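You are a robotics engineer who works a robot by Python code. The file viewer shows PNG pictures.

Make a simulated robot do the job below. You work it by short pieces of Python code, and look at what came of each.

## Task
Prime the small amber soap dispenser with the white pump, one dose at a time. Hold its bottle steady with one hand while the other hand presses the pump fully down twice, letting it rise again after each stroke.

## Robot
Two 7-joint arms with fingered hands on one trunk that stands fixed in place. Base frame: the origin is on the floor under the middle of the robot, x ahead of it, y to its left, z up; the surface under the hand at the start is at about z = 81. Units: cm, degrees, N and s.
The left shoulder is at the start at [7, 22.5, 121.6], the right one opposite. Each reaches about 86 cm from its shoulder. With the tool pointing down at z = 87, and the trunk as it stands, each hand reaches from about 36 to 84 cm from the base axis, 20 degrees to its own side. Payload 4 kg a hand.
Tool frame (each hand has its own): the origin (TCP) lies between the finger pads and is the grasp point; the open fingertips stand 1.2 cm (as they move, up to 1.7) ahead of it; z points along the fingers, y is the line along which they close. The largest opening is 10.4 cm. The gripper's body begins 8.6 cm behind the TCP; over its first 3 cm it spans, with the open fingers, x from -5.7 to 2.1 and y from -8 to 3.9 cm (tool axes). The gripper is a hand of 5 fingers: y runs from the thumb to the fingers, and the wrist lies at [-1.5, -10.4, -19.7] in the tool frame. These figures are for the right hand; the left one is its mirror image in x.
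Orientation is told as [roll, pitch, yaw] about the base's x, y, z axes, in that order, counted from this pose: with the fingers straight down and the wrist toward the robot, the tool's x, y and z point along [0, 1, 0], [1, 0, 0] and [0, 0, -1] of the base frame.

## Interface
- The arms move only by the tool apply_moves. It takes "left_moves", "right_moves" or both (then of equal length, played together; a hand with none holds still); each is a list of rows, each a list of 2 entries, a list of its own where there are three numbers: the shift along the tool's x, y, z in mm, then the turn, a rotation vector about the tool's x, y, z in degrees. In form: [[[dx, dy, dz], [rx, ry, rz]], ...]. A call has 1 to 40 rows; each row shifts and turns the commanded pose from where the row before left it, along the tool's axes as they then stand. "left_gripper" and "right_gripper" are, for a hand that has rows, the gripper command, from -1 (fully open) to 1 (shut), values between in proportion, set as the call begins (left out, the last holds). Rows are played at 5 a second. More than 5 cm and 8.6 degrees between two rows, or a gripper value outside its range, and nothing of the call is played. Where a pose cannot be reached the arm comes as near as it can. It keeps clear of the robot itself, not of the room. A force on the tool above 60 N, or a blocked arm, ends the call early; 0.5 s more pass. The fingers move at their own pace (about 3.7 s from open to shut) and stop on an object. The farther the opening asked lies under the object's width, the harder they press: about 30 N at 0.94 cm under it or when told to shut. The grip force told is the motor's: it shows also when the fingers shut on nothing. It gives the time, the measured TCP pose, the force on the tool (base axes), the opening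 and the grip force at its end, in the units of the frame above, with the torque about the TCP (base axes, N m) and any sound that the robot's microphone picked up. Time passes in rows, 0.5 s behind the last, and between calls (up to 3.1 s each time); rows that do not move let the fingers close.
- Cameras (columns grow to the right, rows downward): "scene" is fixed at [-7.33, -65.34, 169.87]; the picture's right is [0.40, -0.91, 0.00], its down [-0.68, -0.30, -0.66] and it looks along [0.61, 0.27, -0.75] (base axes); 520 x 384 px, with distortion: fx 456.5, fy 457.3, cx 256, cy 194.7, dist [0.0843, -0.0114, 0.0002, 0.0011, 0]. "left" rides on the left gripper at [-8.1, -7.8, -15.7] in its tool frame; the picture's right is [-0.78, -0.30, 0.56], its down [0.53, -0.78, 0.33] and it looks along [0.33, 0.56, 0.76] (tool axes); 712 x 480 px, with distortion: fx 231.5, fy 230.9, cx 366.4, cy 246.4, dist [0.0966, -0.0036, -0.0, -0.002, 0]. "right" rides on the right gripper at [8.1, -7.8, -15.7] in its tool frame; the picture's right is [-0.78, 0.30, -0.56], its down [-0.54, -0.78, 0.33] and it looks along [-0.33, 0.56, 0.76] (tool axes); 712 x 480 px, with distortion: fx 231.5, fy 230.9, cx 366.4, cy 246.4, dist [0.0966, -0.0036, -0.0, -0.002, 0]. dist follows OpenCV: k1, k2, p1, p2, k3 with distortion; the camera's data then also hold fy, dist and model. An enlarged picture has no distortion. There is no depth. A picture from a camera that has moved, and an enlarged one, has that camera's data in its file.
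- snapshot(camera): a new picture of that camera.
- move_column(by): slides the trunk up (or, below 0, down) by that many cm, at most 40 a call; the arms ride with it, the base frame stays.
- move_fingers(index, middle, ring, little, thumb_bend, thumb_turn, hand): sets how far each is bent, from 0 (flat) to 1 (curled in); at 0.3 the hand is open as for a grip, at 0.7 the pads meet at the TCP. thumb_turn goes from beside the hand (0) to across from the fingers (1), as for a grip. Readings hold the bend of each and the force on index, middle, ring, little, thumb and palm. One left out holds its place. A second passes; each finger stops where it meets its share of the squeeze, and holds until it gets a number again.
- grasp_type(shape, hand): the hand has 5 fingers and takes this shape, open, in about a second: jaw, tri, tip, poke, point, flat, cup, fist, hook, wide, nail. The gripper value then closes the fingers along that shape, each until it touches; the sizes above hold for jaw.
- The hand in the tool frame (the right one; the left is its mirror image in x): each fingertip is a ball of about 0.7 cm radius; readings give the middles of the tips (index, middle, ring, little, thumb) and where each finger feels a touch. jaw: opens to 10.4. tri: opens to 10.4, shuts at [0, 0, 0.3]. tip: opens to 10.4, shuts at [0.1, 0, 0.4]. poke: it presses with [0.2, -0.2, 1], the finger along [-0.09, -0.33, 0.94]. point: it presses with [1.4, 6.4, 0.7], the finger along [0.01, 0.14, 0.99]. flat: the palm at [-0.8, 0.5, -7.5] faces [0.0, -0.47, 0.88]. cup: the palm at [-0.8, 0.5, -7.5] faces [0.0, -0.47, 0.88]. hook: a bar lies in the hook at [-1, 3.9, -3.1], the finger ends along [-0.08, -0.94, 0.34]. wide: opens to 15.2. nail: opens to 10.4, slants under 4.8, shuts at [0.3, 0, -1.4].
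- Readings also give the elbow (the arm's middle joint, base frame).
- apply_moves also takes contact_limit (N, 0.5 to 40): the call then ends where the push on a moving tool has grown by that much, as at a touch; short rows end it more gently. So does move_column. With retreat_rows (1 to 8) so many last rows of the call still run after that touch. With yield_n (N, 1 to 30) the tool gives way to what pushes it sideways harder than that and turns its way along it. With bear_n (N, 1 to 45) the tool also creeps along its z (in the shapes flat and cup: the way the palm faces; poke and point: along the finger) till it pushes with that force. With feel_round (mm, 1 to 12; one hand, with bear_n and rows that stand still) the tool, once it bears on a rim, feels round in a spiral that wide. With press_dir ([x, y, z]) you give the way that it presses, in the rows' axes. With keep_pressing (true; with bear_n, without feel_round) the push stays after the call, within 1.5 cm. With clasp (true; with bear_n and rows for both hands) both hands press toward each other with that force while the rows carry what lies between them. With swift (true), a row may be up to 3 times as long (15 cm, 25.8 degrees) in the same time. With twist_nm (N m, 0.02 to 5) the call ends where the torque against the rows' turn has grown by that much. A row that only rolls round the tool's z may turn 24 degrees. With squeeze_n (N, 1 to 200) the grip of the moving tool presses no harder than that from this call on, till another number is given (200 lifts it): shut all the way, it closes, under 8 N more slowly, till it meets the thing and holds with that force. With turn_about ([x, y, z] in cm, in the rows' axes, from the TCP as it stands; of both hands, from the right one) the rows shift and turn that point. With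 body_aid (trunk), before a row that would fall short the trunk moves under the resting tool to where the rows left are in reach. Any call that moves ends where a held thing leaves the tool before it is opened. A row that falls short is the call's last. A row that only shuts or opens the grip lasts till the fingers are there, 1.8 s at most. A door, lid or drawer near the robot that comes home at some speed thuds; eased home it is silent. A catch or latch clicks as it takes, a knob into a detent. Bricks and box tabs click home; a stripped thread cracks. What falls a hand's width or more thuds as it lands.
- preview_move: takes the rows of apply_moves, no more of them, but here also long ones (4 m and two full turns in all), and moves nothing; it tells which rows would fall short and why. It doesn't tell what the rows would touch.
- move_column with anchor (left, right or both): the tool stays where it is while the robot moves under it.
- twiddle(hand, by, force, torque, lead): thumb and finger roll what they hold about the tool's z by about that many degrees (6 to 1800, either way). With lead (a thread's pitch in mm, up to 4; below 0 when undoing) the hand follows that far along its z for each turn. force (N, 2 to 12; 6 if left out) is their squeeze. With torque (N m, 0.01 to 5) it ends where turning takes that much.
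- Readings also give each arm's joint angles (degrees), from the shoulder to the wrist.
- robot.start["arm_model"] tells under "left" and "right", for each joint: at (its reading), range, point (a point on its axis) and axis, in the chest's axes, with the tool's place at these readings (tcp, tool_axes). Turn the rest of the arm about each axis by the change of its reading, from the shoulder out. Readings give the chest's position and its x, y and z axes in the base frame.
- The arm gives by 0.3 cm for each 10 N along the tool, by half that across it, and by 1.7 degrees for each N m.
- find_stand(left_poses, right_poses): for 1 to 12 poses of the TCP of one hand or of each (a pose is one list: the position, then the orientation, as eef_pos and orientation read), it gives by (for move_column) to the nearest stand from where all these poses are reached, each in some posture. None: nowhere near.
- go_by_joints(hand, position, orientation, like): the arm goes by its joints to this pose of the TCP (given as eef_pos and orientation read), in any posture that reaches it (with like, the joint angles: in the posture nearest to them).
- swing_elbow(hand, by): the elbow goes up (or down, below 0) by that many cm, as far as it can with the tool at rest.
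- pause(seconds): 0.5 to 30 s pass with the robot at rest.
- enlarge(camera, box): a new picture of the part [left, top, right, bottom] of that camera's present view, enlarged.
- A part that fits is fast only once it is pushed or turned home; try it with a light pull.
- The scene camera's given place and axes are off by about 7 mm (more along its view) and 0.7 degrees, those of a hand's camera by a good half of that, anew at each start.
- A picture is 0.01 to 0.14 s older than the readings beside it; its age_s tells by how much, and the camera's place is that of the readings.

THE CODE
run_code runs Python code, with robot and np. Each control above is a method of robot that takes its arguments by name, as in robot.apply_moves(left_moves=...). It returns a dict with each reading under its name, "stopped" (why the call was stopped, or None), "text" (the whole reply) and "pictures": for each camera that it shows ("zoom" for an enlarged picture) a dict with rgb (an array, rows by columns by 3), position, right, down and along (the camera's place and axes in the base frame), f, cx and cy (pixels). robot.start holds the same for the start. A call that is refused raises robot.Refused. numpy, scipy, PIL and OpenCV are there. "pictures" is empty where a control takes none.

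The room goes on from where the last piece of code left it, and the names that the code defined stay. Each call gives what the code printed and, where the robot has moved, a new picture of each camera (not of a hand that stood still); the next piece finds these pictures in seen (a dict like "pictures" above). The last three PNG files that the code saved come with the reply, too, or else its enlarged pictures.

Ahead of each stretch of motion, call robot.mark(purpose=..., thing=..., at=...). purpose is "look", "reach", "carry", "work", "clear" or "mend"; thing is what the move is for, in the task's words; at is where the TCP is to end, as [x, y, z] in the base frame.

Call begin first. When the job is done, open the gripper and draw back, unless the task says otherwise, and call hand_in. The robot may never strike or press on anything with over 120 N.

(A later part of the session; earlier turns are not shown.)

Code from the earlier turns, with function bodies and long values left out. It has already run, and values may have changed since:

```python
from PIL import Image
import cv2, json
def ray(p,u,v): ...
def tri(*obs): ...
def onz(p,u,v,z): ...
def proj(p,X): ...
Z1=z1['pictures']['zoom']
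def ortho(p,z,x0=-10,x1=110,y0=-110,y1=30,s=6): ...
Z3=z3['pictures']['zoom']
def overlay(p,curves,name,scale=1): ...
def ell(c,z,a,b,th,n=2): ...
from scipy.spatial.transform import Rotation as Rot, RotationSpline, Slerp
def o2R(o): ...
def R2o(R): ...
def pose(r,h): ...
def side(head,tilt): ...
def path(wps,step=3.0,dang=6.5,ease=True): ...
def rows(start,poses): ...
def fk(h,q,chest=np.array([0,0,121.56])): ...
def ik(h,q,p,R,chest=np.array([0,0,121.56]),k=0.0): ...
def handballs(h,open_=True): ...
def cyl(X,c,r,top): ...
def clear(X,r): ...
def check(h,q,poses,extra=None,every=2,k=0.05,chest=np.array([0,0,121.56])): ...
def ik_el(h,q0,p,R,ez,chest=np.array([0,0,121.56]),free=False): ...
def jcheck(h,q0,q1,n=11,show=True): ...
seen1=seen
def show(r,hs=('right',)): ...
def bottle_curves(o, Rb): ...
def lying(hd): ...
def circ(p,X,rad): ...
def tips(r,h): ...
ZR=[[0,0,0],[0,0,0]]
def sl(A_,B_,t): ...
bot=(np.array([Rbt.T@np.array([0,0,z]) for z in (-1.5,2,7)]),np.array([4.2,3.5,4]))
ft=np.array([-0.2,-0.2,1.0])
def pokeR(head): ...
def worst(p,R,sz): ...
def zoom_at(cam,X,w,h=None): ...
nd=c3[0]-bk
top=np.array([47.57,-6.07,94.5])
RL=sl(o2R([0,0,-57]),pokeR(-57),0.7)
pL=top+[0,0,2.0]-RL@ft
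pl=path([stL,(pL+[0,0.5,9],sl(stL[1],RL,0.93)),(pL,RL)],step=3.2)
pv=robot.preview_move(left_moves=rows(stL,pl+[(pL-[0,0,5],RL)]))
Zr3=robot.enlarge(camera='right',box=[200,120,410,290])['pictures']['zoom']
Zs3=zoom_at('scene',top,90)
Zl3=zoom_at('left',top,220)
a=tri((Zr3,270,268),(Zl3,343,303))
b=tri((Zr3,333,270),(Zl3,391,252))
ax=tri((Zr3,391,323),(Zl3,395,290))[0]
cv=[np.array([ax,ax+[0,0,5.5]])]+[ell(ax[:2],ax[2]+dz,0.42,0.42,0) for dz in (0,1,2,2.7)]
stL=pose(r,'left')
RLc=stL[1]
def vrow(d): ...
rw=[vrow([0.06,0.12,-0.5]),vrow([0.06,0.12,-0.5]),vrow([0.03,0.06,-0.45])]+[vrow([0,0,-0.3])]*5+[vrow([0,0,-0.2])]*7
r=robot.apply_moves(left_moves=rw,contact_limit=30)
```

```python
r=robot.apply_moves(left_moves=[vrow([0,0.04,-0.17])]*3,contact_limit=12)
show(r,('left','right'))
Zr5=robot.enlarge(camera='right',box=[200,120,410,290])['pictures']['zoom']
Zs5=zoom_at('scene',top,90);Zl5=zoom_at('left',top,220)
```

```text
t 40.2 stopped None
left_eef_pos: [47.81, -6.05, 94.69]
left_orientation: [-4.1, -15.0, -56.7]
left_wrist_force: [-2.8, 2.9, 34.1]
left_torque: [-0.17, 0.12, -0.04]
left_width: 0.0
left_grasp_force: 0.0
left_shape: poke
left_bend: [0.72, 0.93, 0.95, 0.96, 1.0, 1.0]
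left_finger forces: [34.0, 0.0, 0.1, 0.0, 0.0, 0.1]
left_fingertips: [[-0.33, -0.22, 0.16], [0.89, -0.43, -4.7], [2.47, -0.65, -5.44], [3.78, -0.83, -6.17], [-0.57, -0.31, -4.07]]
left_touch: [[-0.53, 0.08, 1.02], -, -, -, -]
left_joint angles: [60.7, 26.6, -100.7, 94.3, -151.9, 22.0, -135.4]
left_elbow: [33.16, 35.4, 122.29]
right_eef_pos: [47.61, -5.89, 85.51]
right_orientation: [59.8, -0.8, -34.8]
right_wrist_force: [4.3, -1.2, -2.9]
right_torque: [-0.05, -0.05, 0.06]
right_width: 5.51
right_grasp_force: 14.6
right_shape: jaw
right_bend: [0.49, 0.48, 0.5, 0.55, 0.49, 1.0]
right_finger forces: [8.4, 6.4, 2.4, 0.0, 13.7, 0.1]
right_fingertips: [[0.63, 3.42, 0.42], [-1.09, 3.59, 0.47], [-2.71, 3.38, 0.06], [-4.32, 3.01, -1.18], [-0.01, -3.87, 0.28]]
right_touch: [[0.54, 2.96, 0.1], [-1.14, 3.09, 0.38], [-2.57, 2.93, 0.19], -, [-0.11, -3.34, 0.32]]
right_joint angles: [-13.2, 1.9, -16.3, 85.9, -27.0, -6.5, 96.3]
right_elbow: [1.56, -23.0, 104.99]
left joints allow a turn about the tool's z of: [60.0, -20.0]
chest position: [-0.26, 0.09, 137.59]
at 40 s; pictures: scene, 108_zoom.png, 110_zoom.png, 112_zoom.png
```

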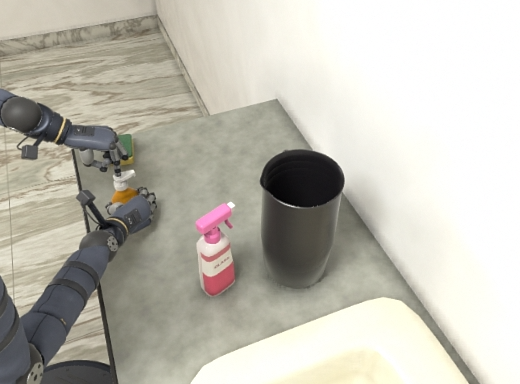

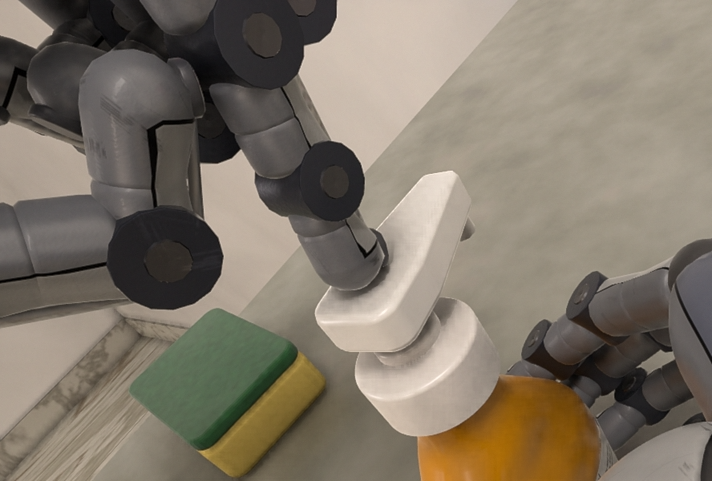

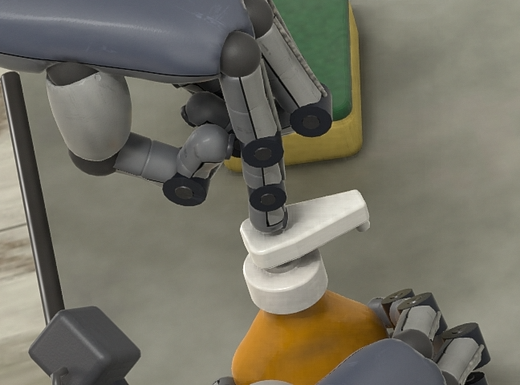

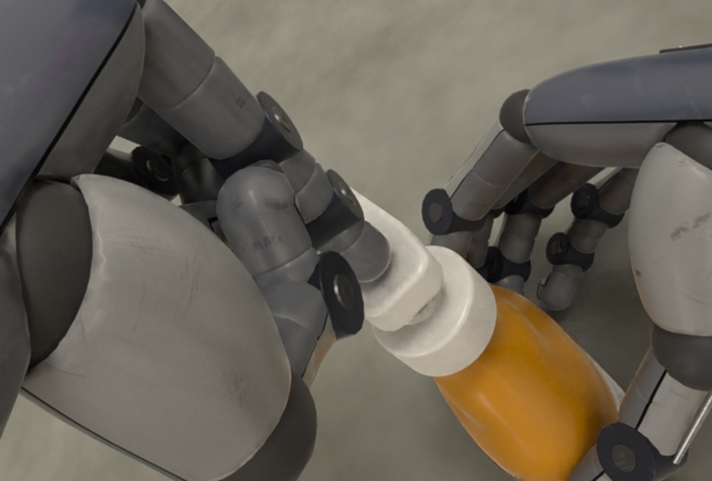

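```python
robot.mark(purpose='work',thing='white pump',at=[47.85,-5.6,96.5])
r=robot.apply_moves(left_moves=[vrow([0,0,0.55])]*7)
show(r,('left','right'))
Zr6=robot.enlarge(camera='right',box=[200,120,410,290])['pictures']['zoom']
Zs6=zoom_at('scene',top,90)
```

```text
t 42.1 stopped None
left_eef_pos: [47.89, -5.62, 96.4]
left_orientation: [-3.6, -13.5, -56.4]
left_wrist_force: [-0.3, 0.6, 0.9]
left_torque: [0.0, -0.04, -0.01]
left_width: 0.0
left_grasp_force: 0.2
left_shape: poke
left_bend: [0.71, 0.93, 0.95, 0.96, 1.0, 1.0]
left_finger forces: [0.0, 0.0, 0.0, 0.0, 0.1, 0.0]
left_fingertips: [[-0.19, 0.09, 0.31], [0.89, -0.43, -4.7], [2.47, -0.65, -5.44], [3.78, -0.83, -6.17], [-0.57, -0.31, -4.07]]
left_joint angles: [63.7, 27.7, -101.3, 97.9, -149.3, 25.5, -135.3]
left_elbow: [33.65, 36.13, 123.87]
right_eef_pos: [47.77, -5.94, 85.52]
right_orientation: [59.9, -0.6, -34.8]
right_wrist_force: [-0.8, 0.3, 0.0]
right_torque: [-0.04, -0.03, -0.01]
right_width: 5.6
right_grasp_force: 14.8
right_shape: jaw
right_bend: [0.5, 0.49, 0.5, 0.55, 0.47, 1.0]
right_finger forces: [6.6, 5.3, 2.0, 0.0, 14.0, 0.0]
right_fingertips: [[0.62, 3.3, 0.45], [-1.08, 3.53, 0.42], [-2.82, 3.31, 0.11], [-4.32, 3.01, -1.18], [0.01, -3.88, 0.35]]
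right_touch: [[0.48, 2.93, 0.11], [-1.13, 3.06, 0.42], [-2.62, 2.89, 0.19], -, [0.0, -3.38, 0.34]]
right_joint angles: [-13.4, 1.9, -16.4, 86.3, -27.0, -6.8, 96.3]
right_elbow: [1.17, -22.75, 104.91]
left joints allow a turn about the tool's z of: [70.0, -20.0]
chest position: [0.11, 0.19, 137.54]
at 42 s; pictures: scene, left, 115_zoom.png, 117_zoom.png
```

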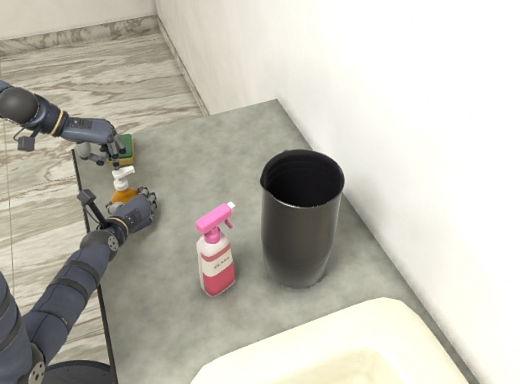

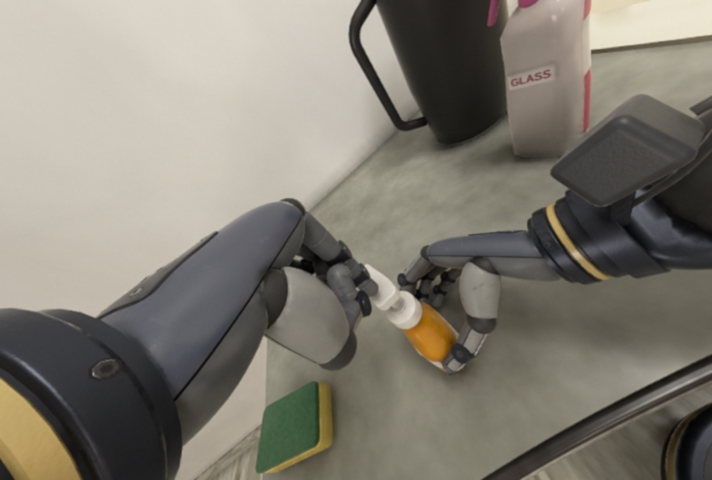

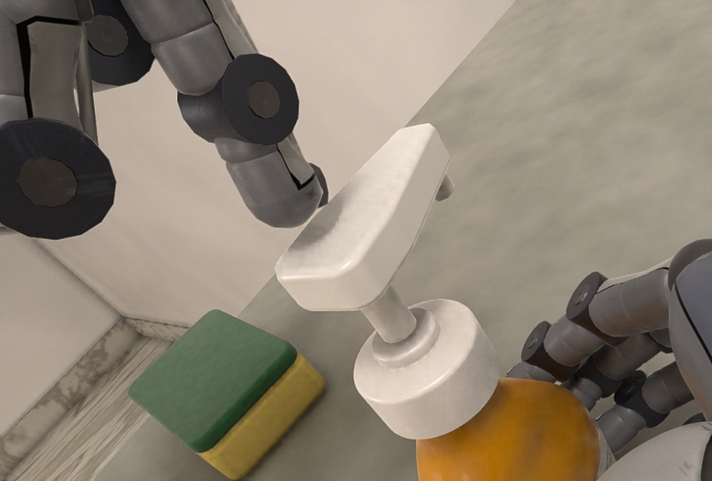

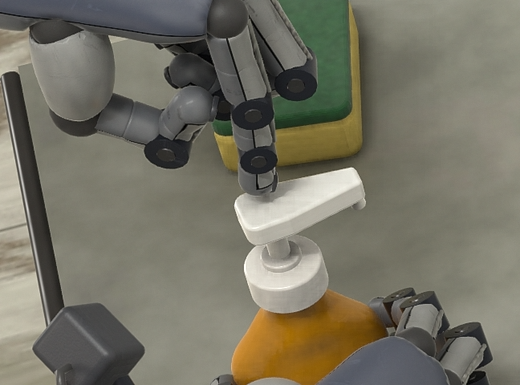

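```python
print(tips(r,'left')[0])
robot.mark(purpose='work',thing='white pump',at=[47.7,-6.0,94.7])
r=robot.apply_moves(left_moves=[vrow([-0.15,-0.08,-0.35])]+[vrow([0,0,-0.4])]*6+[vrow([0,0,-0.3])]*3,contact_limit=36)
show(r,('left','right'))
Zr7=robot.enlarge(camera='right',box=[200,120,410,290])['pictures']['zoom']
Zs7=zoom_at('scene',top,90)
```

```text
[47.8  -5.87 96.13]
t 44.6 stopped None
left_eef_pos: [47.76, -5.93, 94.59]
left_orientation: [-3.9, -14.7, -56.7]
left_wrist_force: [-1.9, 3.2, 29.5]
left_torque: [-0.1, 0.05, -0.03]
left_width: 0.0
left_grasp_force: 0.2
left_shape: poke
left_bend: [0.72, 0.93, 0.95, 0.96, 1.0, 1.0]
left_finger forces: [30.9, 0.1, 0.0, 0.0, 0.0, 0.0]
left_fingertips: [[-0.27, -0.18, 0.22], [0.89, -0.43, -4.7], [2.47, -0.65, -5.44], [3.78, -0.83, -6.17], [-0.57, -0.31, -4.07]]
left_touch: [[-0.39, 0.02, 0.97], -, -, -, -]
left_joint angles: [60.7, 26.6, -100.6, 94.5, -151.8, 22.5, -135.6]
left_elbow: [33.19, 35.53, 122.25]
right_eef_pos: [47.67, -6.02, 85.47]
right_orientation: [60.0, -0.8, -34.9]
right_wrist_force: [3.3, -2.1, -1.0]
right_torque: [0.01, 0.02, 0.04]
right_width: 5.59
right_grasp_force: 14.3
right_shape: jaw
right_bend: [0.5, 0.49, 0.5, 0.55, 0.47, 1.0]
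right_finger forces: [7.7, 6.4, 2.2, 0.1, 13.0, 0.1]
right_fingertips: [[0.62, 3.3, 0.45], [-1.08, 3.53, 0.42], [-2.82, 3.31, 0.11], [-4.32, 3.01, -1.18], [-0.08, -3.87, 0.28]]
right_touch: [[0.56, 2.89, 0.09], [-1.16, 3.0, 0.42], [-2.65, 2.95, 0.18], -, [-0.12, -3.4, 0.22]]
right_joint angles: [-13.2, 1.9, -16.3, 85.9, -27.0, -6.5, 96.3]
right_elbow: [1.63, -23.1, 105.2]
left joints allow a turn about the tool's z of: [60.0, -20.0]
chest position: [-0.35, 0.11, 137.61]
at 45 s; pictures: scene, left, 120_zoom.png, 122_zoom.png
```

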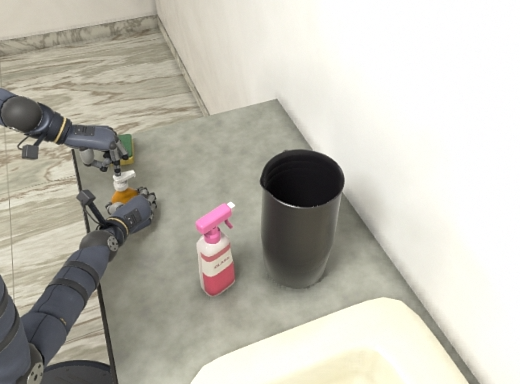

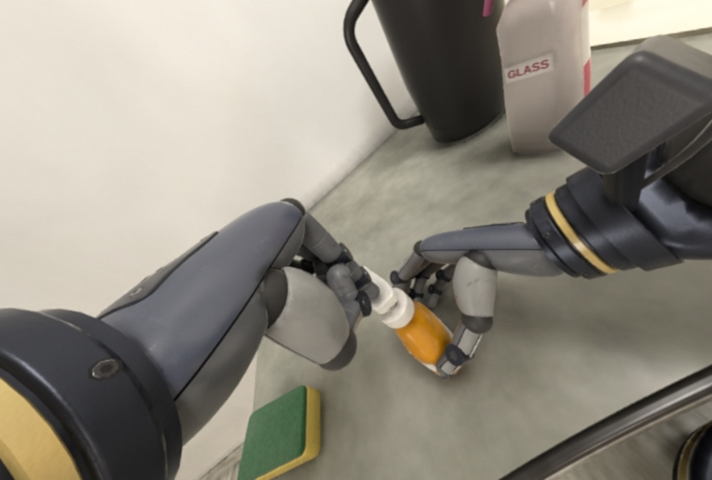

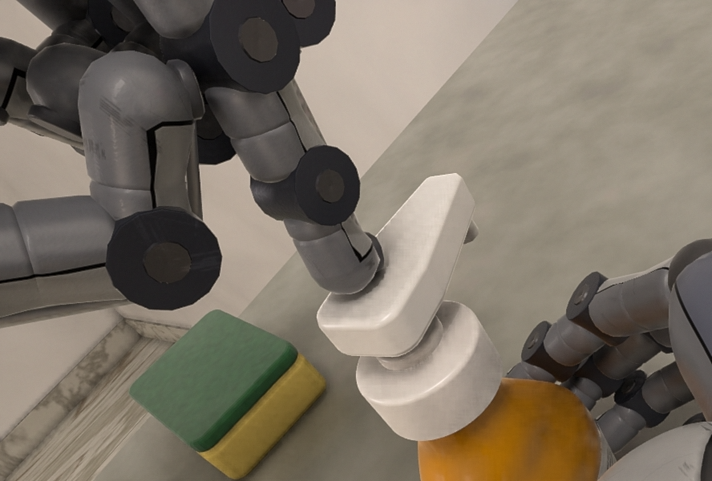

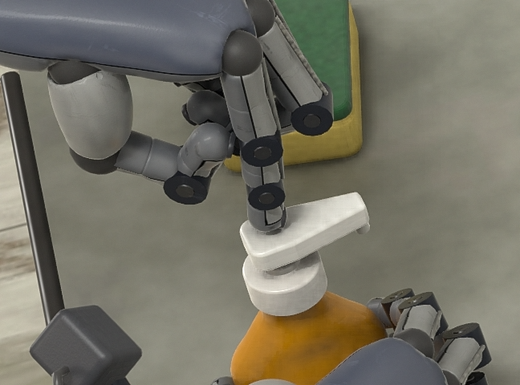

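```python
s0=(np.array([47.75,-5.7,92.8+3.6]),RLc)
endL=np.array([44,14,122.])
pl=path([s0,(s0[0]+[0,0.3,6],RLc),(endL,o2R([0,-5,-25]))],step=3.5)
rw=[vrow([0,0,0.6])]*6+rows(s0,pl)
pv=robot.preview_move(left_moves=rw);print(pv['text'])
assert 'every row is in reach' in pv
robot.mark(purpose='clear',thing='white pump',at=endL.tolist())
r=robot.apply_moves(left_moves=rw)
r=robot.grasp_type(shape='jaw',hand='left')
show(r,('left','right'))
Zr8=robot.enlarge(camera='right',box=[200,120,410,290])['pictures']['zoom']
Zs8=zoom_at('scene',top-[0,0,6],110)
```

```text
every row is in reach
left fingertips at the last pose, as now bent (base frame): [[43.8, 13.8, 121.8], [43.8, 15.1, 126.7], [44.1, 16.7, 127.5], [44.5, 17.9, 128.2], [43.3, 13.7, 126.1]]
t 49.7 stopped None
left_eef_pos: [44.18, 14.06, 121.98]
left_orientation: [0.2, -4.9, -25.1]
left_wrist_force: [0.3, 0.8, -0.3]
left_torque: [0.05, 0.0, -0.02]
left_width: 9.53
left_grasp_force: 0.1
left_shape: jaw
left_bend: [0.33, 0.33, 0.37, 0.4, 0.35, 0.98]
left_finger forces: [0.1, 0.1, 0.0, 0.1, 0.1, 0.0]
left_fingertips: [[-0.59, 5.33, 0.44], [1.06, 5.57, 0.46], [2.75, 4.97, 0.23], [4.28, 4.83, -1.51], [0.03, -5.72, 0.17]]
left_joint angles: [93.2, 60.2, -86.1, 137.2, -118.5, 68.6, -122.2]
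left_elbow: [25.0, 50.09, 138.8]
right_eef_pos: [47.83, -5.94, 85.47]
right_orientation: [60.0, -0.7, -34.9]
right_wrist_force: [0.0, 0.7, -0.7]
right_torque: [-0.02, 0.01, 0.0]
right_width: 5.58
right_grasp_force: 14.8
right_shape: jaw
right_bend: [0.5, 0.49, 0.5, 0.55, 0.48, 1.0]
right_finger forces: [5.9, 6.3, 2.3, 0.0, 14.6, 0.0]
right_fingertips: [[0.62, 3.3, 0.45], [-1.08, 3.53, 0.42], [-2.82, 3.31, 0.11], [-4.32, 3.01, -1.18], [0.0, -3.95, 0.29]]
right_touch: [[0.47, 2.88, 0.06], [-1.14, 2.93, 0.38], [-2.56, 2.84, 0.2], -, [-0.1, -3.46, 0.4]]
right_joint angles: [-13.4, 1.8, -16.3, 86.0, -27.1, -6.5, 96.3]
right_elbow: [1.22, -22.91, 105.05]
chest position: [-0.02, 0.13, 137.68]
at 50 s; pictures: scene, left, 127_zoom.png, 129_zoom.png
```

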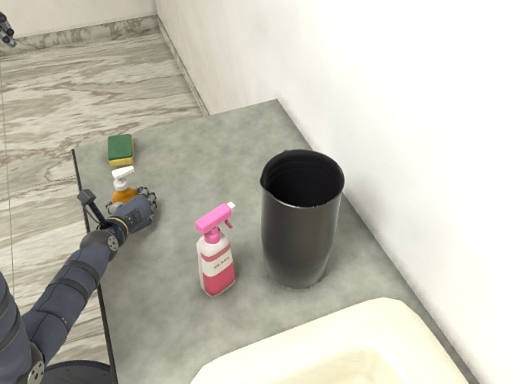

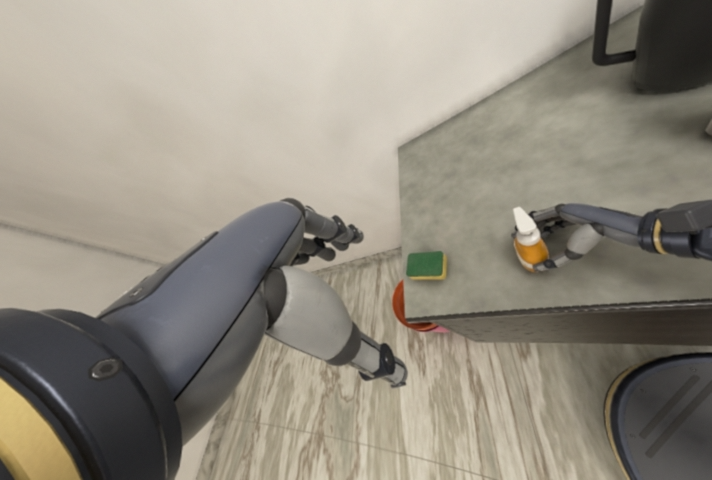

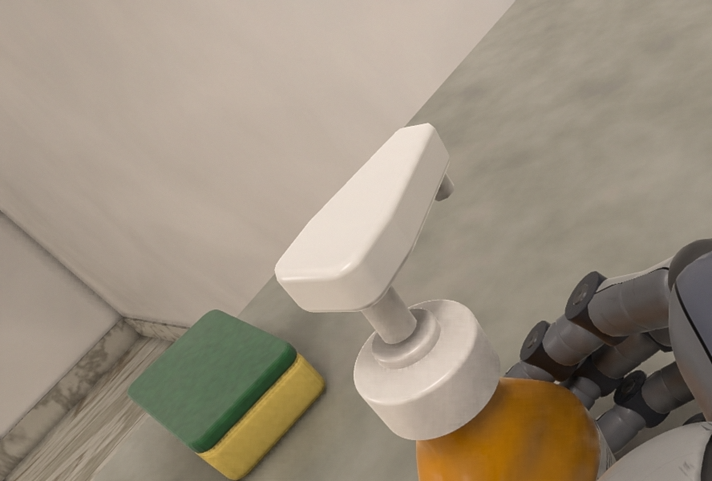

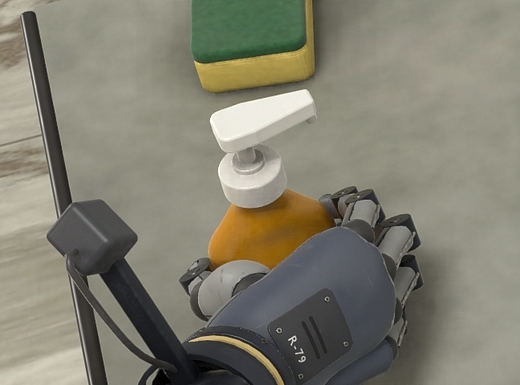

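```python
def seg(X,a,b):
    a=np.array(a,float);b=np.array(b,float);t=np.clip((X-a)@(b-a)/((b-a)@(b-a)),0,1);return np.linalg.norm(X-a-np.outer(t,b-a),axis=1)
clear0=clear
def clear(X,r):
    c=clear0(X,r)
    c['tap']=min((seg(X,[25.6,-93.8,82],[25.6,-93.8,93])-2.6-r).min(),(seg(X,[25.6,-93.8,88.5],[16,-84.4,89.7])-2-r).min(),(seg(X,[25.5,-94,94.5],[18.7,-87.2,96.1])-1.5-r).min())
    return c
st=pose(r,'right')
def yawed(hd): return Rot.from_euler('z',hd-55,degrees=True).as_matrix()@st[1]
HD=35
H=np.array([42.05,-72.7,86.1]);Rh=yawed(HD)
wp=[st,(np.array([48.3,-7,100.]),yawed(54)),(np.array([50,-16,112.5]),yawed(46)),(np.array([46.5,-42,120.]),yawed(37)),(np.array([42.5,-65,118.]),Rh),(H+[0,0,19],Rh)]
p3=path(wp,step=3.8,dang=7.5);print(len(p3))
q=check('right',r['right_joint angles'],p3,bot,k=0.01,chest=np.array([0,0,137.6]))
print(robot.preview_move(right_moves=rows(st,p3))['text'])
q=check('right',q,[(H+[0,0,3],Rh),(H,Rh)],k=0.0,every=1)
bk_=-np.array([np.cos(np.radians(HD)),np.sin(np.radians(HD)),0])
p4=path([(H,Rh),(H+bk_*3+[0,0,4],Rh),(H+bk_*5+[-1,1,13],Rh),(np.array([30,-70,108.]),yawed(20))],step=2.5)
q=check('right',q,p4,k=0.01,every=1)
for p,R in p3[::2]: print(p,worst(p,R,137.6))
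```

```text
28
0 [47.8 -5.9 86.7] [-14.   3. -17.  89. -26.  -9.  96.] e0.000 elb [  1. -24. 105.] {'jug': 25.1, 'spray': 12.3, 'wall': 44.7, 'top': -1.0, 'tap': 56.6}
2 [48.  -6.2 92.9] [-15.   8. -21. 103. -21. -21.  95.] e0.000 elb [  0. -26. 105.] {'jug': 24.9, 'spray': 12.1, 'wall': 44.4, 'top': 5.2, 'tap': 54.3}
4 [ 48.3  -7.1 100.3] [-13.  11. -22. 116. -15. -35.  92.] e0.000 elb [  1. -28. 106.] {'jug': 24.1, 'spray': 11.9, 'wall': 43.6, 'top': 12.6, 'tap': 52.1}
6 [ 49.2 -10.2 107. ] [-11.  13. -19. 127. -11. -48.  91.] e0.000 elb [  3. -29. 106.] {'jug': 21.2, 'spray': 11.6, 'wall': 40.9, 'top': 17.5, 'tap': 50.7}
8 [ 50.  -15.5 112.2] [ -7.  18. -12. 134.  -3. -58.  90.] e0.000 elb [  5. -32. 106.] {'jug': 16.5, 'spray': 10.2, 'wall': 36.8, 'top': 18.0, 'tap': 47.9}
10 [ 49.6 -22.1 115.6] [ -8.  25.  -1. 138.   8. -61.  90.] e0.000 elb [  5. -37. 108.] {'jug': 10.8, 'spray': 10.0, 'wall': 32.5, 'top': 19.8, 'tap': 44.4}
12 [ 48.6 -29.1 118. ] [-13.  33.  13. 139.  21. -60.  90.] e0.000 elb [  3. -41. 111.] {'jug': 6.5, 'spray': 9.5, 'wall': 28.4, 'top': 22.5, 'tap': 41.9}
14 [ 47.4 -36.3 119.6] [-20.  39.  28. 136.  35. -55.  86.] e0.000 elb [ -0. -44. 113.] {'jug': 5.2, 'spray': 9.4, 'wall': 24.3, 'top': 25.5, 'tap': 41.6}
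16 [ 46.2 -43.6 120. ] [-28.  42.  41. 129.  49. -49.  78.] e0.000 elb [ -3. -45. 116.] {'jug': 3.8, 'spray': 10.3, 'wall': 20.0, 'top': 27.9, 'tap': 42.0}
18 [ 44.9 -51.  119.7] [-34.  44.  50. 118.  65. -44.  64.] e0.000 elb [ -4. -47. 118.] {'jug': 3.5, 'spray': 12.7, 'wall': 15.8, 'top': 30.1, 'tap': 39.0}
20 [ 43.5 -58.3 119.1] [-35.  47.  55. 105.  80. -43.  48.] e0.000 elb [ -4. -48. 119.] {'jug': 3.1, 'spray': 16.9, 'wall': 11.6, 'top': 31.4, 'tap': 33.7}
22 [ 42.5 -65.5 117.8] [-31.  50.  56.  89.  92. -46.  31.] e0.000 elb [ -2. -49. 120.] {'jug': 6.2, 'spray': 21.5, 'wall': 7.2, 'top': 30.1, 'tap': 28.5}
24 [ 42.1 -70.1 112.1] [-21.  50.  50.  72.  99. -48.  13.] e0.000 elb [  1. -49. 118.] {'jug': 8.9, 'spray': 23.2, 'wall': 4.2, 'top': 24.4, 'tap': 21.5}
26 [ 42.1 -72.3 106.3] [-12.  49.  46.  57. 102. -51.  -2.] e0.000 elb [  4. -48. 117.] {'jug': 10.9, 'spray': 24.4, 'wall': 2.7, 'top': 18.6, 'tap': 15.5}
27 [ 42.1 -72.7 105.1] [ -9.  48.  45.  54. 102. -52.  -5.] e0.000 elb [  5. -48. 117.] {'jug': 11.3, 'spray': 24.7, 'wall': 2.5, 'top': 17.4, 'tap': 14.3}
every row is in reach
right fingertips at the last pose, as now bent (base frame): [[44.4, -74.9, 105.8], [43.8, -75.5, 104.4], [42.7, -76.1, 103.1], [41.1, -76.9, 102.4], [39.9, -69.2, 105.3]]
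0 [ 42.  -72.7  89.1] [ -9.  48.  45.  54. 102. -52.  -5.] e0.000 elb [  5. -48. 101.] {'jug': 11.3, 'spray': 22.7, 'wall': 2.5, 'top': 3.4, 'tap': 5.7}
1 [ 42.  -72.7  86.1] [ -5.  47.  44.  47. 103. -52. -11.] e0.000 elb [  6. -48. 100.] {'jug': 11.3, 'spray': 21.5, 'wall': 2.5, 'top': 0.4, 'tap': 4.4}
0 [ 41.6 -73.1  86.7] [ -6.  48.  45.  48. 103. -53. -11.] e0.000 elb [  6. -48. 100.] {'jug': 11.8, 'spray': 21.9, 'wall': 2.5, 'top': 1.0, 'tap': 4.2}
1 [ 40.8 -73.8  87.9] [ -7.  49.  47.  48. 103. -54. -10.] e0.000 elb [  6. -48. 101.] {'jug': 12.8, 'spray': 22.6, 'wall': 2.6, 'top': 2.2, 'tap': 3.9}
2 [ 39.7 -74.4  90. ] [-11.  50.  49.  51. 103. -56.  -7.] e0.000 elb [  5. -49. 102.] {'jug': 14.0, 'spray': 23.8, 'wall': 2.9, 'top': 4.2, 'tap': 3.9}
3 [ 38.9 -74.5  92.3] [-14.  50.  52.  55. 103. -56.  -3.] e0.000 elb [  3. -49. 102.] {'jug': 14.5, 'spray': 24.9, 'wall': 3.5, 'top': 6.6, 'tap': 4.5}
4 [ 38.3 -74.5  94.6] [-18.  51.  55.  59. 102. -57.   1.] e0.000 elb [  2. -49. 103.] {'jug': 14.8, 'spray': 25.9, 'wall': 3.8, 'top': 8.9, 'tap': 5.6}
5 [ 37.7 -74.6  97. ] [-20.  52.  58.  62. 101. -58.   5.] e0.000 elb [  1. -49. 103.] {'jug': 15.2, 'spray': 26.7, 'wall': 4.2, 'top': 11.3, 'tap': 7.0}
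6 [ 36.9 -74.6  99.3] [-23.  52.  62.  65. 100. -59.   8.] e0.000 elb [  0. -50. 104.] {'jug': 15.7, 'spray': 26.8, 'wall': 4.8, 'top': 13.6, 'tap': 8.6}
7 [ 35.7 -74.2 101.4] [-28.  50.  66.  72.  97. -57.  16.] e0.000 elb [ -2. -49. 104.] {'jug': 15.8, 'spray': 26.5, 'wall': 5.9, 'top': 15.7, 'tap': 9.8}
8 [ 34.4 -73.5 103.4] [-32.  48.  70.  80.  93. -56.  24.] e0.000 elb [ -4. -48. 104.] {'jug': 15.8, 'spray': 25.7, 'wall': 7.4, 'top': 15.7, 'tap': 10.4}
9 [ 33.  -72.5 105.1] [-36.  45.  74.  87.  90. -55.  31.] e0.000 elb [ -5. -47. 104.] {'jug': 15.8, 'spray': 24.9, 'wall': 9.2, 'top': 15.5, 'tap': 11.4}
10 [ 31.6 -71.3 106.6] [-39.  42.  77.  94.  86. -55.  38.] e0.000 elb [ -7. -46. 103.] {'jug': 15.9, 'spray': 24.0, 'wall': 11.1, 'top': 15.3, 'tap': 12.6}
11 [ 30.5 -70.4 107.6] [-40.  40.  80.  98.  84. -56.  42.] e0.000 elb [ -8. -45. 103.] {'jug': 16.0, 'spray': 23.4, 'wall': 12.5, 'top': 15.1, 'tap': 13.1}
12 [ 30. -70. 108.] [-40.  39.  81. 100.  82. -57.  44.] e0.000 elb [ -8. -45. 103.] {'jug': 16.1, 'spray': 23.2, 'wall': 13.2, 'top': 14.9, 'tap': 13.4}
[47.83 -5.95 86.71] (np.float64(48.5), array([12.5, 11.5,  9.7,  7.3,  4.6,  2.6]))
[47.97 -6.22 92.93] (np.float64(43.2), array([12.3, 11.2,  9.2,  6.8,  4.6,  3.6]))
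[ 48.32  -7.06 100.34] (np.float64(37.2), array([12. , 10.9,  9.1,  7.3,  6.4,  6.7]))
[ 49.21 -10.24 106.96] (np.float64(32.2), array([12.5, 11.3, 10.1,  9.2,  9.3, 10.3]))
[ 49.99 -15.49 112.17] (np.float64(28.7), array([12.8, 11.9, 11.4, 11.6, 12.4, 13.3]))
[ 49.58 -22.11 115.56] (np.float64(26.6), array([13.1, 12.9, 13.3, 14. , 14.7, 14.9]))
[ 48.6  -29.09 118.  ] (np.float64(26.2), array([13.5, 14.3, 15.3, 16.2, 16.5, 16.5]))
[ 47.42 -36.29 119.56] (np.float64(27.8), array([14.2, 16. , 17.5, 18.2, 18.2, 18.2]))
[ 46.24 -43.64 119.99] (np.float64(31.4), array([15.2, 17.8, 18.2, 18.2, 18.2, 18.2]))
[ 44.88 -50.98 119.72] (np.float64(36.4), array([16.8, 18.8, 18.8, 18.8, 18.8, 18.8]))
[ 43.48 -58.29 119.11] (np.float64(42.1), array([18.7, 20.6, 20.6, 20.6, 20.6, 20.6]))
[ 42.46 -65.55 117.81] (np.float64(48.5), array([20.3, 22.9, 23.1, 23.1, 23.1, 23.1]))
[ 42.14 -70.14 112.1 ] (np.float64(54.1), array([20.4, 22.7, 23.2, 23.2, 23.2, 23.2]))
[ 42.05 -72.35 106.29] (np.float64(58.2), array([20.1, 22.3, 22.9, 23.2, 23.2, 23.2]))
at 50 s; pictures: scene
```

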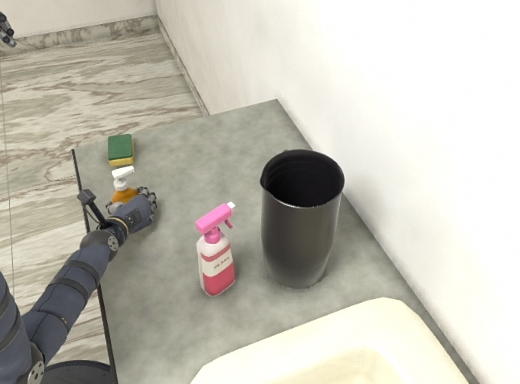

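```python
robot.mark(purpose='carry',thing='amber soap dispenser',at=H.tolist())
r=robot.apply_moves(right_moves=rows(st,p3))
show(r)
Zr9=robot.enlarge(camera='right',box=[200,120,410,290])['pictures']['zoom']
```

```text
t 56.5 stopped None
right_eef_pos: [41.83, -72.61, 105.31]
right_orientation: [59.9, -1.3, -55.0]
right_wrist_force: [-0.6, 0.3, -0.7]
right_torque: [0.03, -0.03, -0.02]
right_width: 5.53
right_grasp_force: 14.4
right_shape: jaw
right_bend: [0.5, 0.49, 0.51, 0.55, 0.48, 0.99]
right_finger forces: [7.0, 5.9, 1.6, 0.1, 14.5, 0.0]
right_fingertips: [[0.62, 3.3, 0.45], [-1.08, 3.53, 0.42], [-2.82, 3.31, 0.11], [-4.32, 3.01, -1.18], [0.05, -3.84, 0.39]]
right_touch: [[0.54, 2.88, 0.26], [-1.16, 2.97, 0.39], [-2.59, 2.79, 0.3], -, [0.04, -3.42, 0.3]]
right_joint angles: [-12.1, 49.0, 44.5, 55.4, 105.2, -49.8, -4.6]
right_elbow: [4.19, -47.92, 116.96]
right joints allow a turn about the tool's z of: [100.0, -30.0]
chest position: [0.03, -0.05, 137.67]
at 56 s; pictures: scene, right, 134_zoom.png
```

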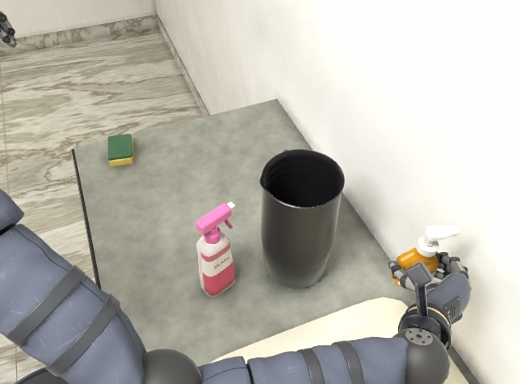

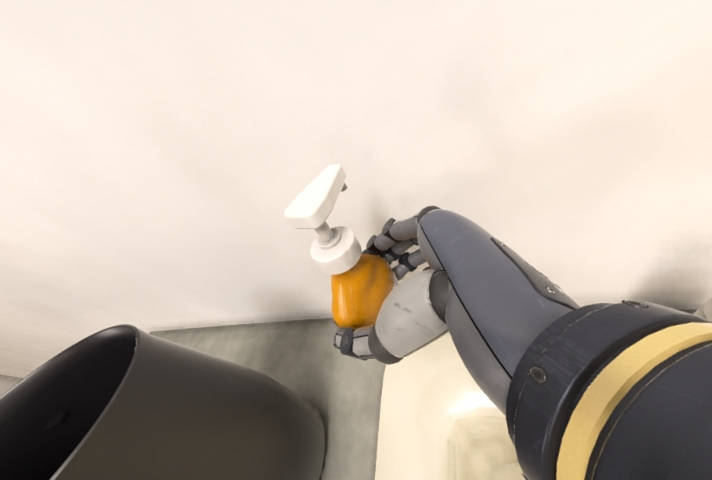

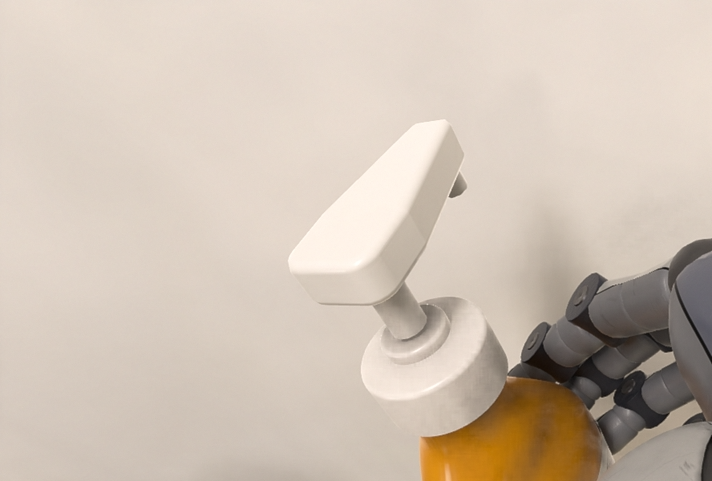

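```python
robot.mark(purpose='carry',thing='amber soap dispenser',at=H.tolist())
r=robot.move_column(by=-17)
show(r)
if r['stopped'] is None:
    st=pose(r,'right')
    zs=np.r_[np.linspace(st[0][2],86.8,4)[1:],np.arange(86.55,85.3,-0.22)]
    ps=[(np.r_[st[0][:2]+(H[:2]-st[0][:2])*min(1,(i+1)/3),z],st[1]) for i,z in enumerate(zs)]
    r=robot.apply_moves(right_moves=rows(st,ps),contact_limit=3.5)
    show(r)
Zr10=robot.enlarge(camera='right',box=[180,140,500,400])['pictures']['zoom']
Zs10=robot.enlarge(camera='scene',box=[335,265,465,365])['pictures']['zoom']
```

```text
t 59.2 stopped None
right_eef_pos: [41.74, -72.61, 88.51]
right_orientation: [59.9, -1.3, -55.0]
right_wrist_force: [0.3, 0.3, -1.6]
right_torque: [0.01, 0.02, 0.02]
right_width: 5.57
right_grasp_force: 14.8
right_shape: jaw
right_bend: [0.5, 0.49, 0.51, 0.55, 0.47, 1.0]
right_finger forces: [6.5, 5.4, 2.0, 0.1, 14.0, 0.0]
right_fingertips: [[0.62, 3.3, 0.45], [-1.08, 3.53, 0.42], [-2.7, 3.28, -0.01], [-4.32, 3.01, -1.18], [-0.17, -3.94, 0.29]]
right_touch: [[0.38, 2.75, 0.17], [-1.15, 3.03, 0.36], [-2.59, 2.95, 0.26], -, [-0.08, -3.43, 0.32]]
right_joint angles: [-12.9, 49.5, 43.8, 55.4, 106.6, -49.2, -4.8]
right_elbow: [3.81, -48.41, 100.51]
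chest position: [-0.01, -0.11, 120.75]
t 61.3 stopped stopped in row 8 (right hand): the force on the tool changed by as much as was asked; the commanded pose now lies on the row's line, as far along as the tool got
right_eef_pos: [42.09, -72.69, 86.2]
right_orientation: [59.9, -1.3, -55.0]
right_wrist_force: [0.5, 0.1, 0.0]
right_torque: [0.01, 0.01, -0.01]
right_width: 5.55
right_grasp_force: 15.5
right_shape: jaw
right_bend: [0.5, 0.49, 0.51, 0.55, 0.48, 1.0]
right_finger forces: [6.6, 6.4, 1.8, 0.1, 14.4, 0.0]
right_fingertips: [[0.62, 3.3, 0.45], [-1.08, 3.53, 0.42], [-2.7, 3.28, -0.01], [-4.32, 3.01, -1.18], [0.09, -3.78, 0.28]]
right_touch: [[0.51, 2.94, 0.09], [-1.07, 2.92, 0.29], [-2.61, 2.9, 0.21], -, [-0.03, -3.22, 0.34]]
right_joint angles: [-8.5, 48.7, 42.2, 50.0, 106.7, -50.0, -9.8]
right_elbow: [5.33, -48.28, 99.82]
right joints allow a turn about the tool's z of: [90.0, -20.0]
chest position: [-0.01, -0.07, 120.74]
stopped in row 8 (right hand): the force on the tool changed by as much as was asked; the commanded pose now lies on the row's line, as far along as the tool got
at 61 s; pictures: scene, right, left, 138_zoom.png, 139_zoom.png
```

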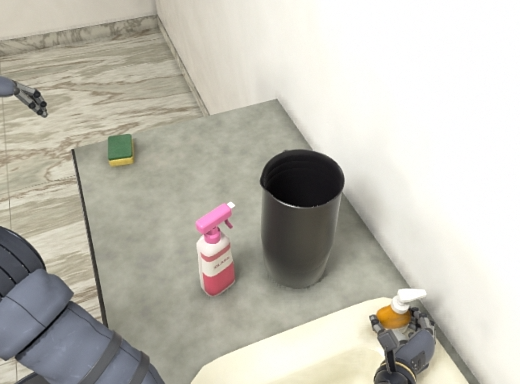

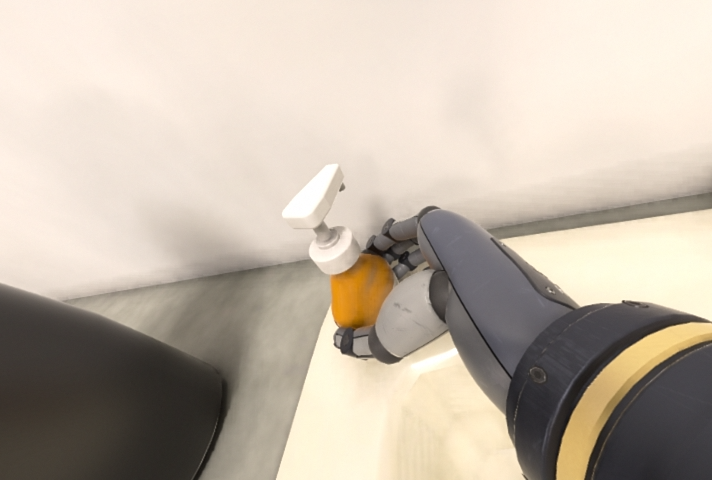

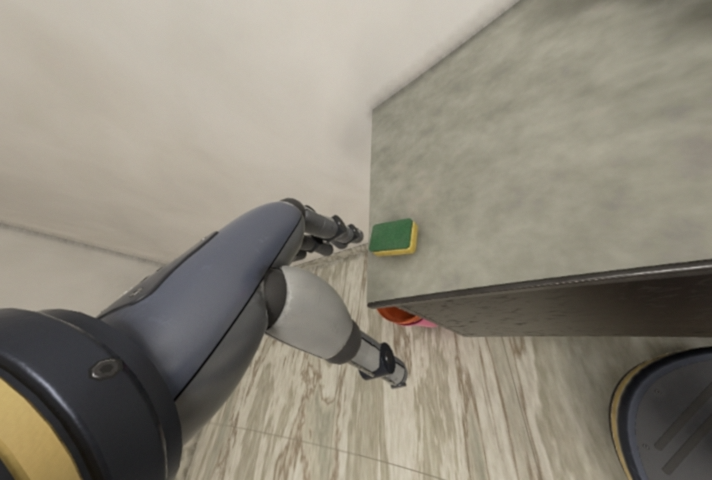

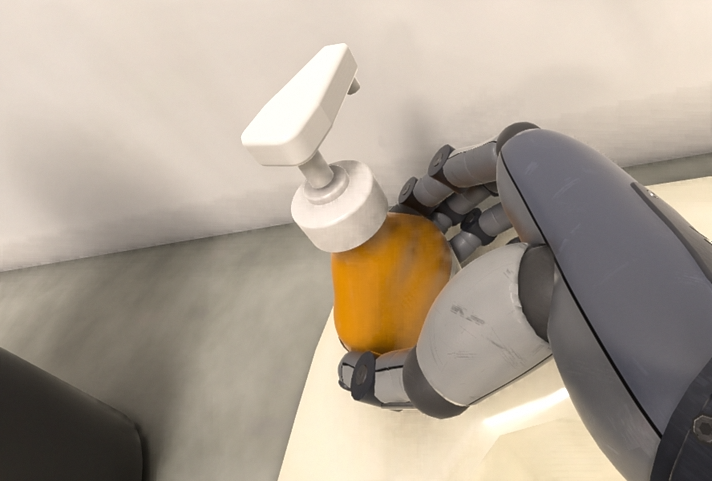

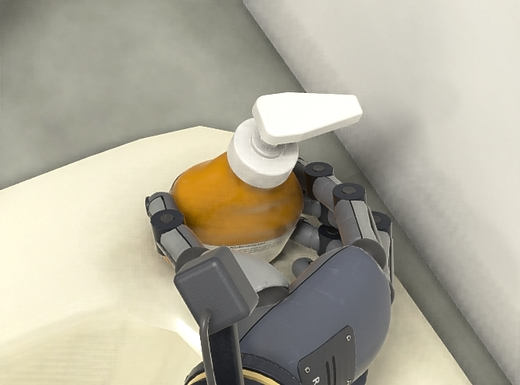

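```python
E=np.array([30,-70,108.])
robot.mark(purpose='clear',thing='amber soap dispenser',at=E.tolist())
r=robot.apply_moves(right_moves=[ZR],right_gripper=-0.8)
show(r)
Zr11=robot.enlarge(camera='right',box=[180,140,500,400])['pictures']['zoom']
Zs11=robot.enlarge(camera='scene',box=[335,265,465,365])['pictures']['zoom']
st=pose(r,'right')
p4=path([st,(st[0]+bk_*3.2+[0,0,3.5],st[1]),(st[0]+bk_*5.5+[-0.5,0.5,13],st[1]),(E,side(20,30))],step=2.5)
print(robot.preview_move(right_moves=rows(st,p4))['text'])
```

```text
t 62.7 stopped None
left_mean force: [0.08, -0.26, 0.07]
right_eef_pos: [42.02, -72.75, 86.13]
right_orientation: [60.0, -0.7, -55.1]
right_wrist_force: [-0.6, 0.3, 0.2]
right_mean force: [0.47, -0.04, 0.42]
right_torque: [-0.02, 0.02, -0.04]
right_width: 9.35
right_grasp_force: 0.0
right_shape: jaw
right_bend: [0.34, 0.34, 0.34, 0.36, 0.34, 0.97]
right_finger forces: [0.1, 0.0, 0.1, 0.0, 0.0, 0.1]
right_fingertips: [[0.58, 5.33, 0.48], [-1.13, 5.4, 0.41], [-2.85, 5.36, -0.06], [-4.21, 5.11, -1.6], [0.0, -5.5, 0.33]]
right_joint angles: [-8.9, 48.7, 42.2, 50.3, 106.7, -50.2, -9.2]
right_elbow: [5.27, -48.44, 99.88]
right joints allow a turn about the tool's z of: [90.0, -20.0]
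chest position: [0.0, -0.1, 120.74]
every row is in reach
right fingertips at the last pose, as now bent (base frame): [[32.6, -74.7, 108.4], [31.8, -75.0, 106.9], [30.7, -75.5, 105.6], [28.6, -75.9, 105.2], [28.6, -64.6, 107.9]]
at 63 s; pictures: scene, right, 142_zoom.png, 143_zoom.png
```

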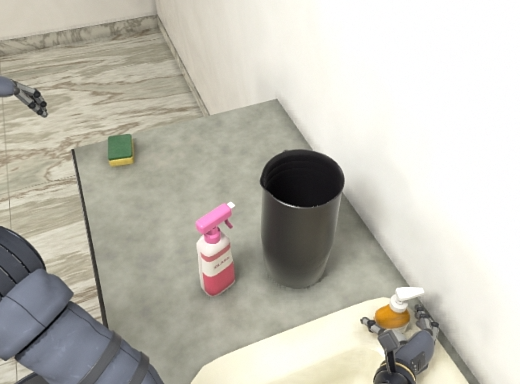

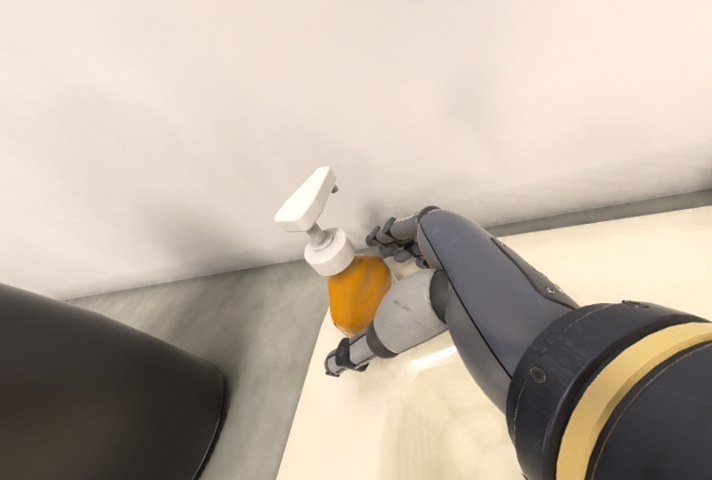

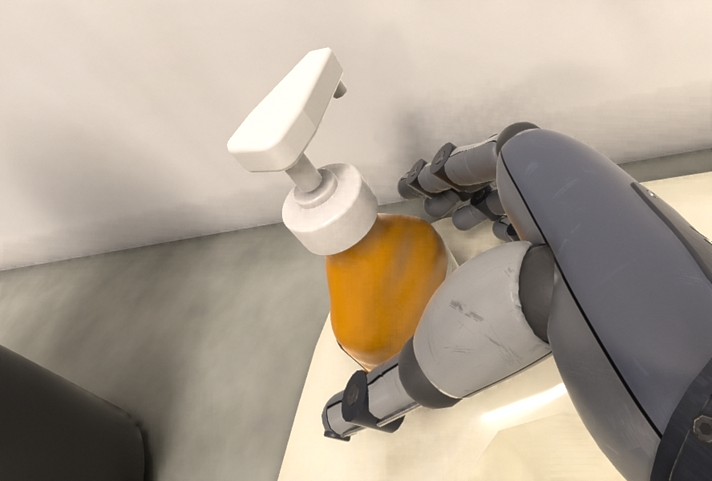

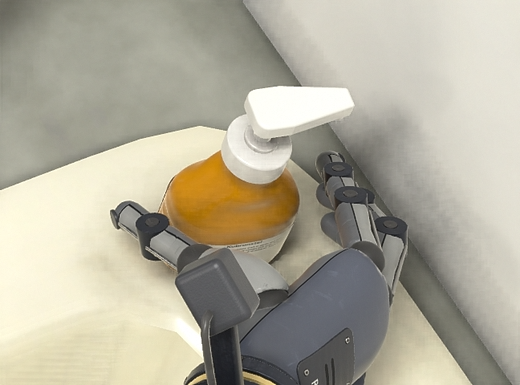

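```python
robot.mark(purpose='clear',thing='amber soap dispenser',at=E.tolist())
r=robot.apply_moves(right_moves=rows(st,p4),right_gripper=-1)
show(r)
Zs12=robot.enlarge(camera='scene',box=[200,130,520,384])['pictures']['zoom']
Zr12=zoom_at('right',[42,-72.8,89],200)
overlay(Zr12,bottle_curves(np.array([41.9,-72.8,81.7]),Rot.from_euler('z',-56,degrees=True).as_matrix()),'a.png',1)
Image.fromarray(np.hstack([Z3['rgb'],Zs12['rgb']])).save('c.png')
```

```text
t 66.1 stopped None
right_eef_pos: [30.29, -69.85, 108.21]
right_orientation: [59.9, -0.2, -69.9]
right_wrist_force: [0.7, 0.4, 0.1]
right_torque: [0.0, -0.04, 0.0]
right_width: 10.23
right_grasp_force: 0.0
right_shape: jaw
right_bend: [0.31, 0.3, 0.3, 0.3, 0.3, 0.97]
right_finger forces: [0.0, 0.0, 0.1, 0.1, 0.0, 0.1]
right_fingertips: [[0.68, 5.65, 0.29], [-1.12, 5.89, 0.31], [-2.86, 6.01, 0.0], [-4.26, 5.73, -1.9], [0.03, -5.88, 0.21]]
right_joint angles: [-46.8, 41.1, 81.6, 100.7, 85.3, -53.0, 46.3]
right_elbow: [-10.28, -45.99, 104.49]
right joints allow a turn about the tool's z of: [130.0, -130.0]
chest position: [0.0, -0.11, 120.7]
at 66 s; pictures: scene, right, a.png, c.png
```

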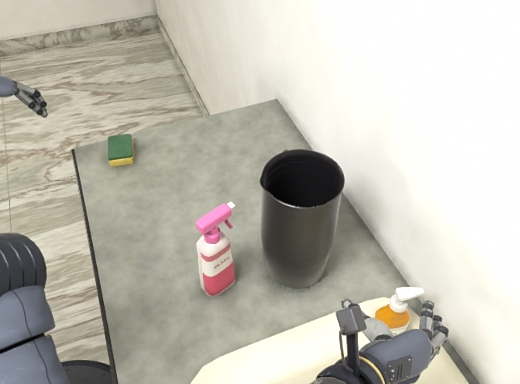

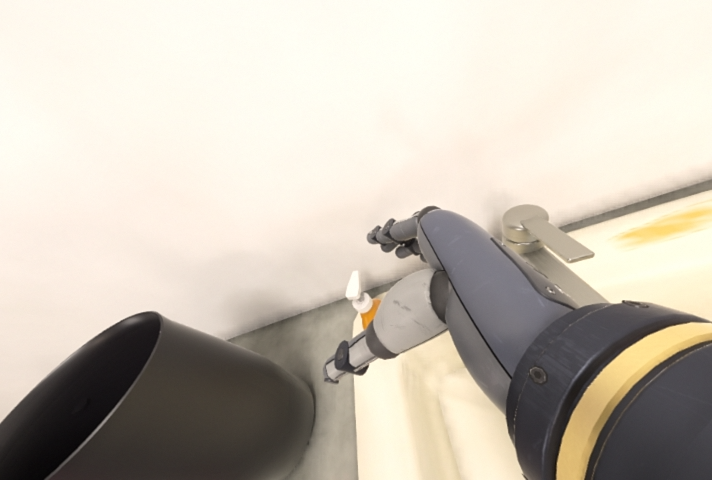

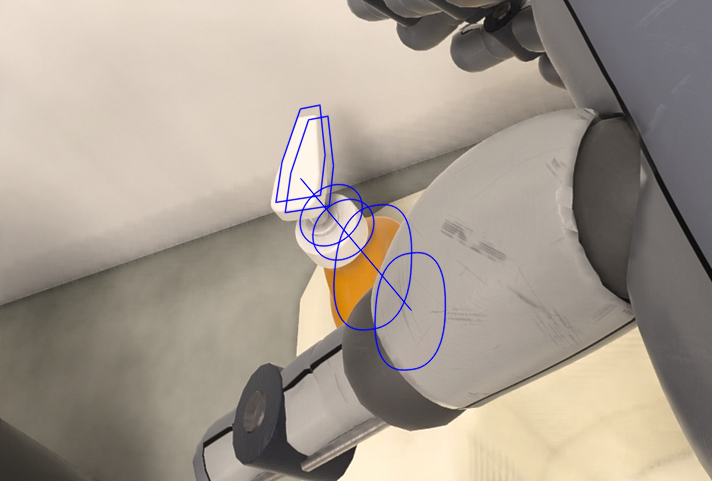

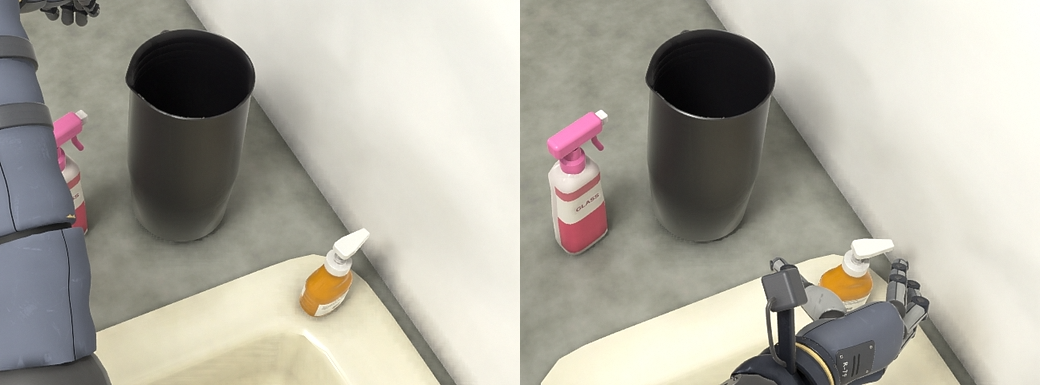

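```python
Zf=robot.enlarge(camera='scene',box=[355,265,445,350])['pictures']['zoom']
a=onz(Zs11,257,108,95.5);b=onz(Zs11,351,97,95.5);a0=onz(Z1,267,135,95.5);b0=onz(Z1,347,77,95.5)
print(a,a0,np.degrees(np.arctan2(*(b-a)[[1,0]])),np.degrees(np.arctan2(*(b0-a0)[[1,0]])))
X=onz(seen['right'],660,228,81.7) if 'right' in seen else None
print(X,proj(seen1['right'],X))
Image.fromarray(cv2.resize(seen1['right']['rgb'][170:300,350:540],None,fx=5,fy=5,interpolation=cv2.INTER_CUBIC)).save('c.png')
Image.fromarray(np.hstack([Z1['rgb'],Zf['rgb']])).save('a.png')
```

```text
[ 41.72 -71.87  95.5 ] [ 41.51 -72.39  95.5 ] -58.884248649376666 -31.372564275879537
[  12.92 -106.91   81.7 ] [[433.99 226.39]]
at 66 s; pictures: c.png, a.png
```

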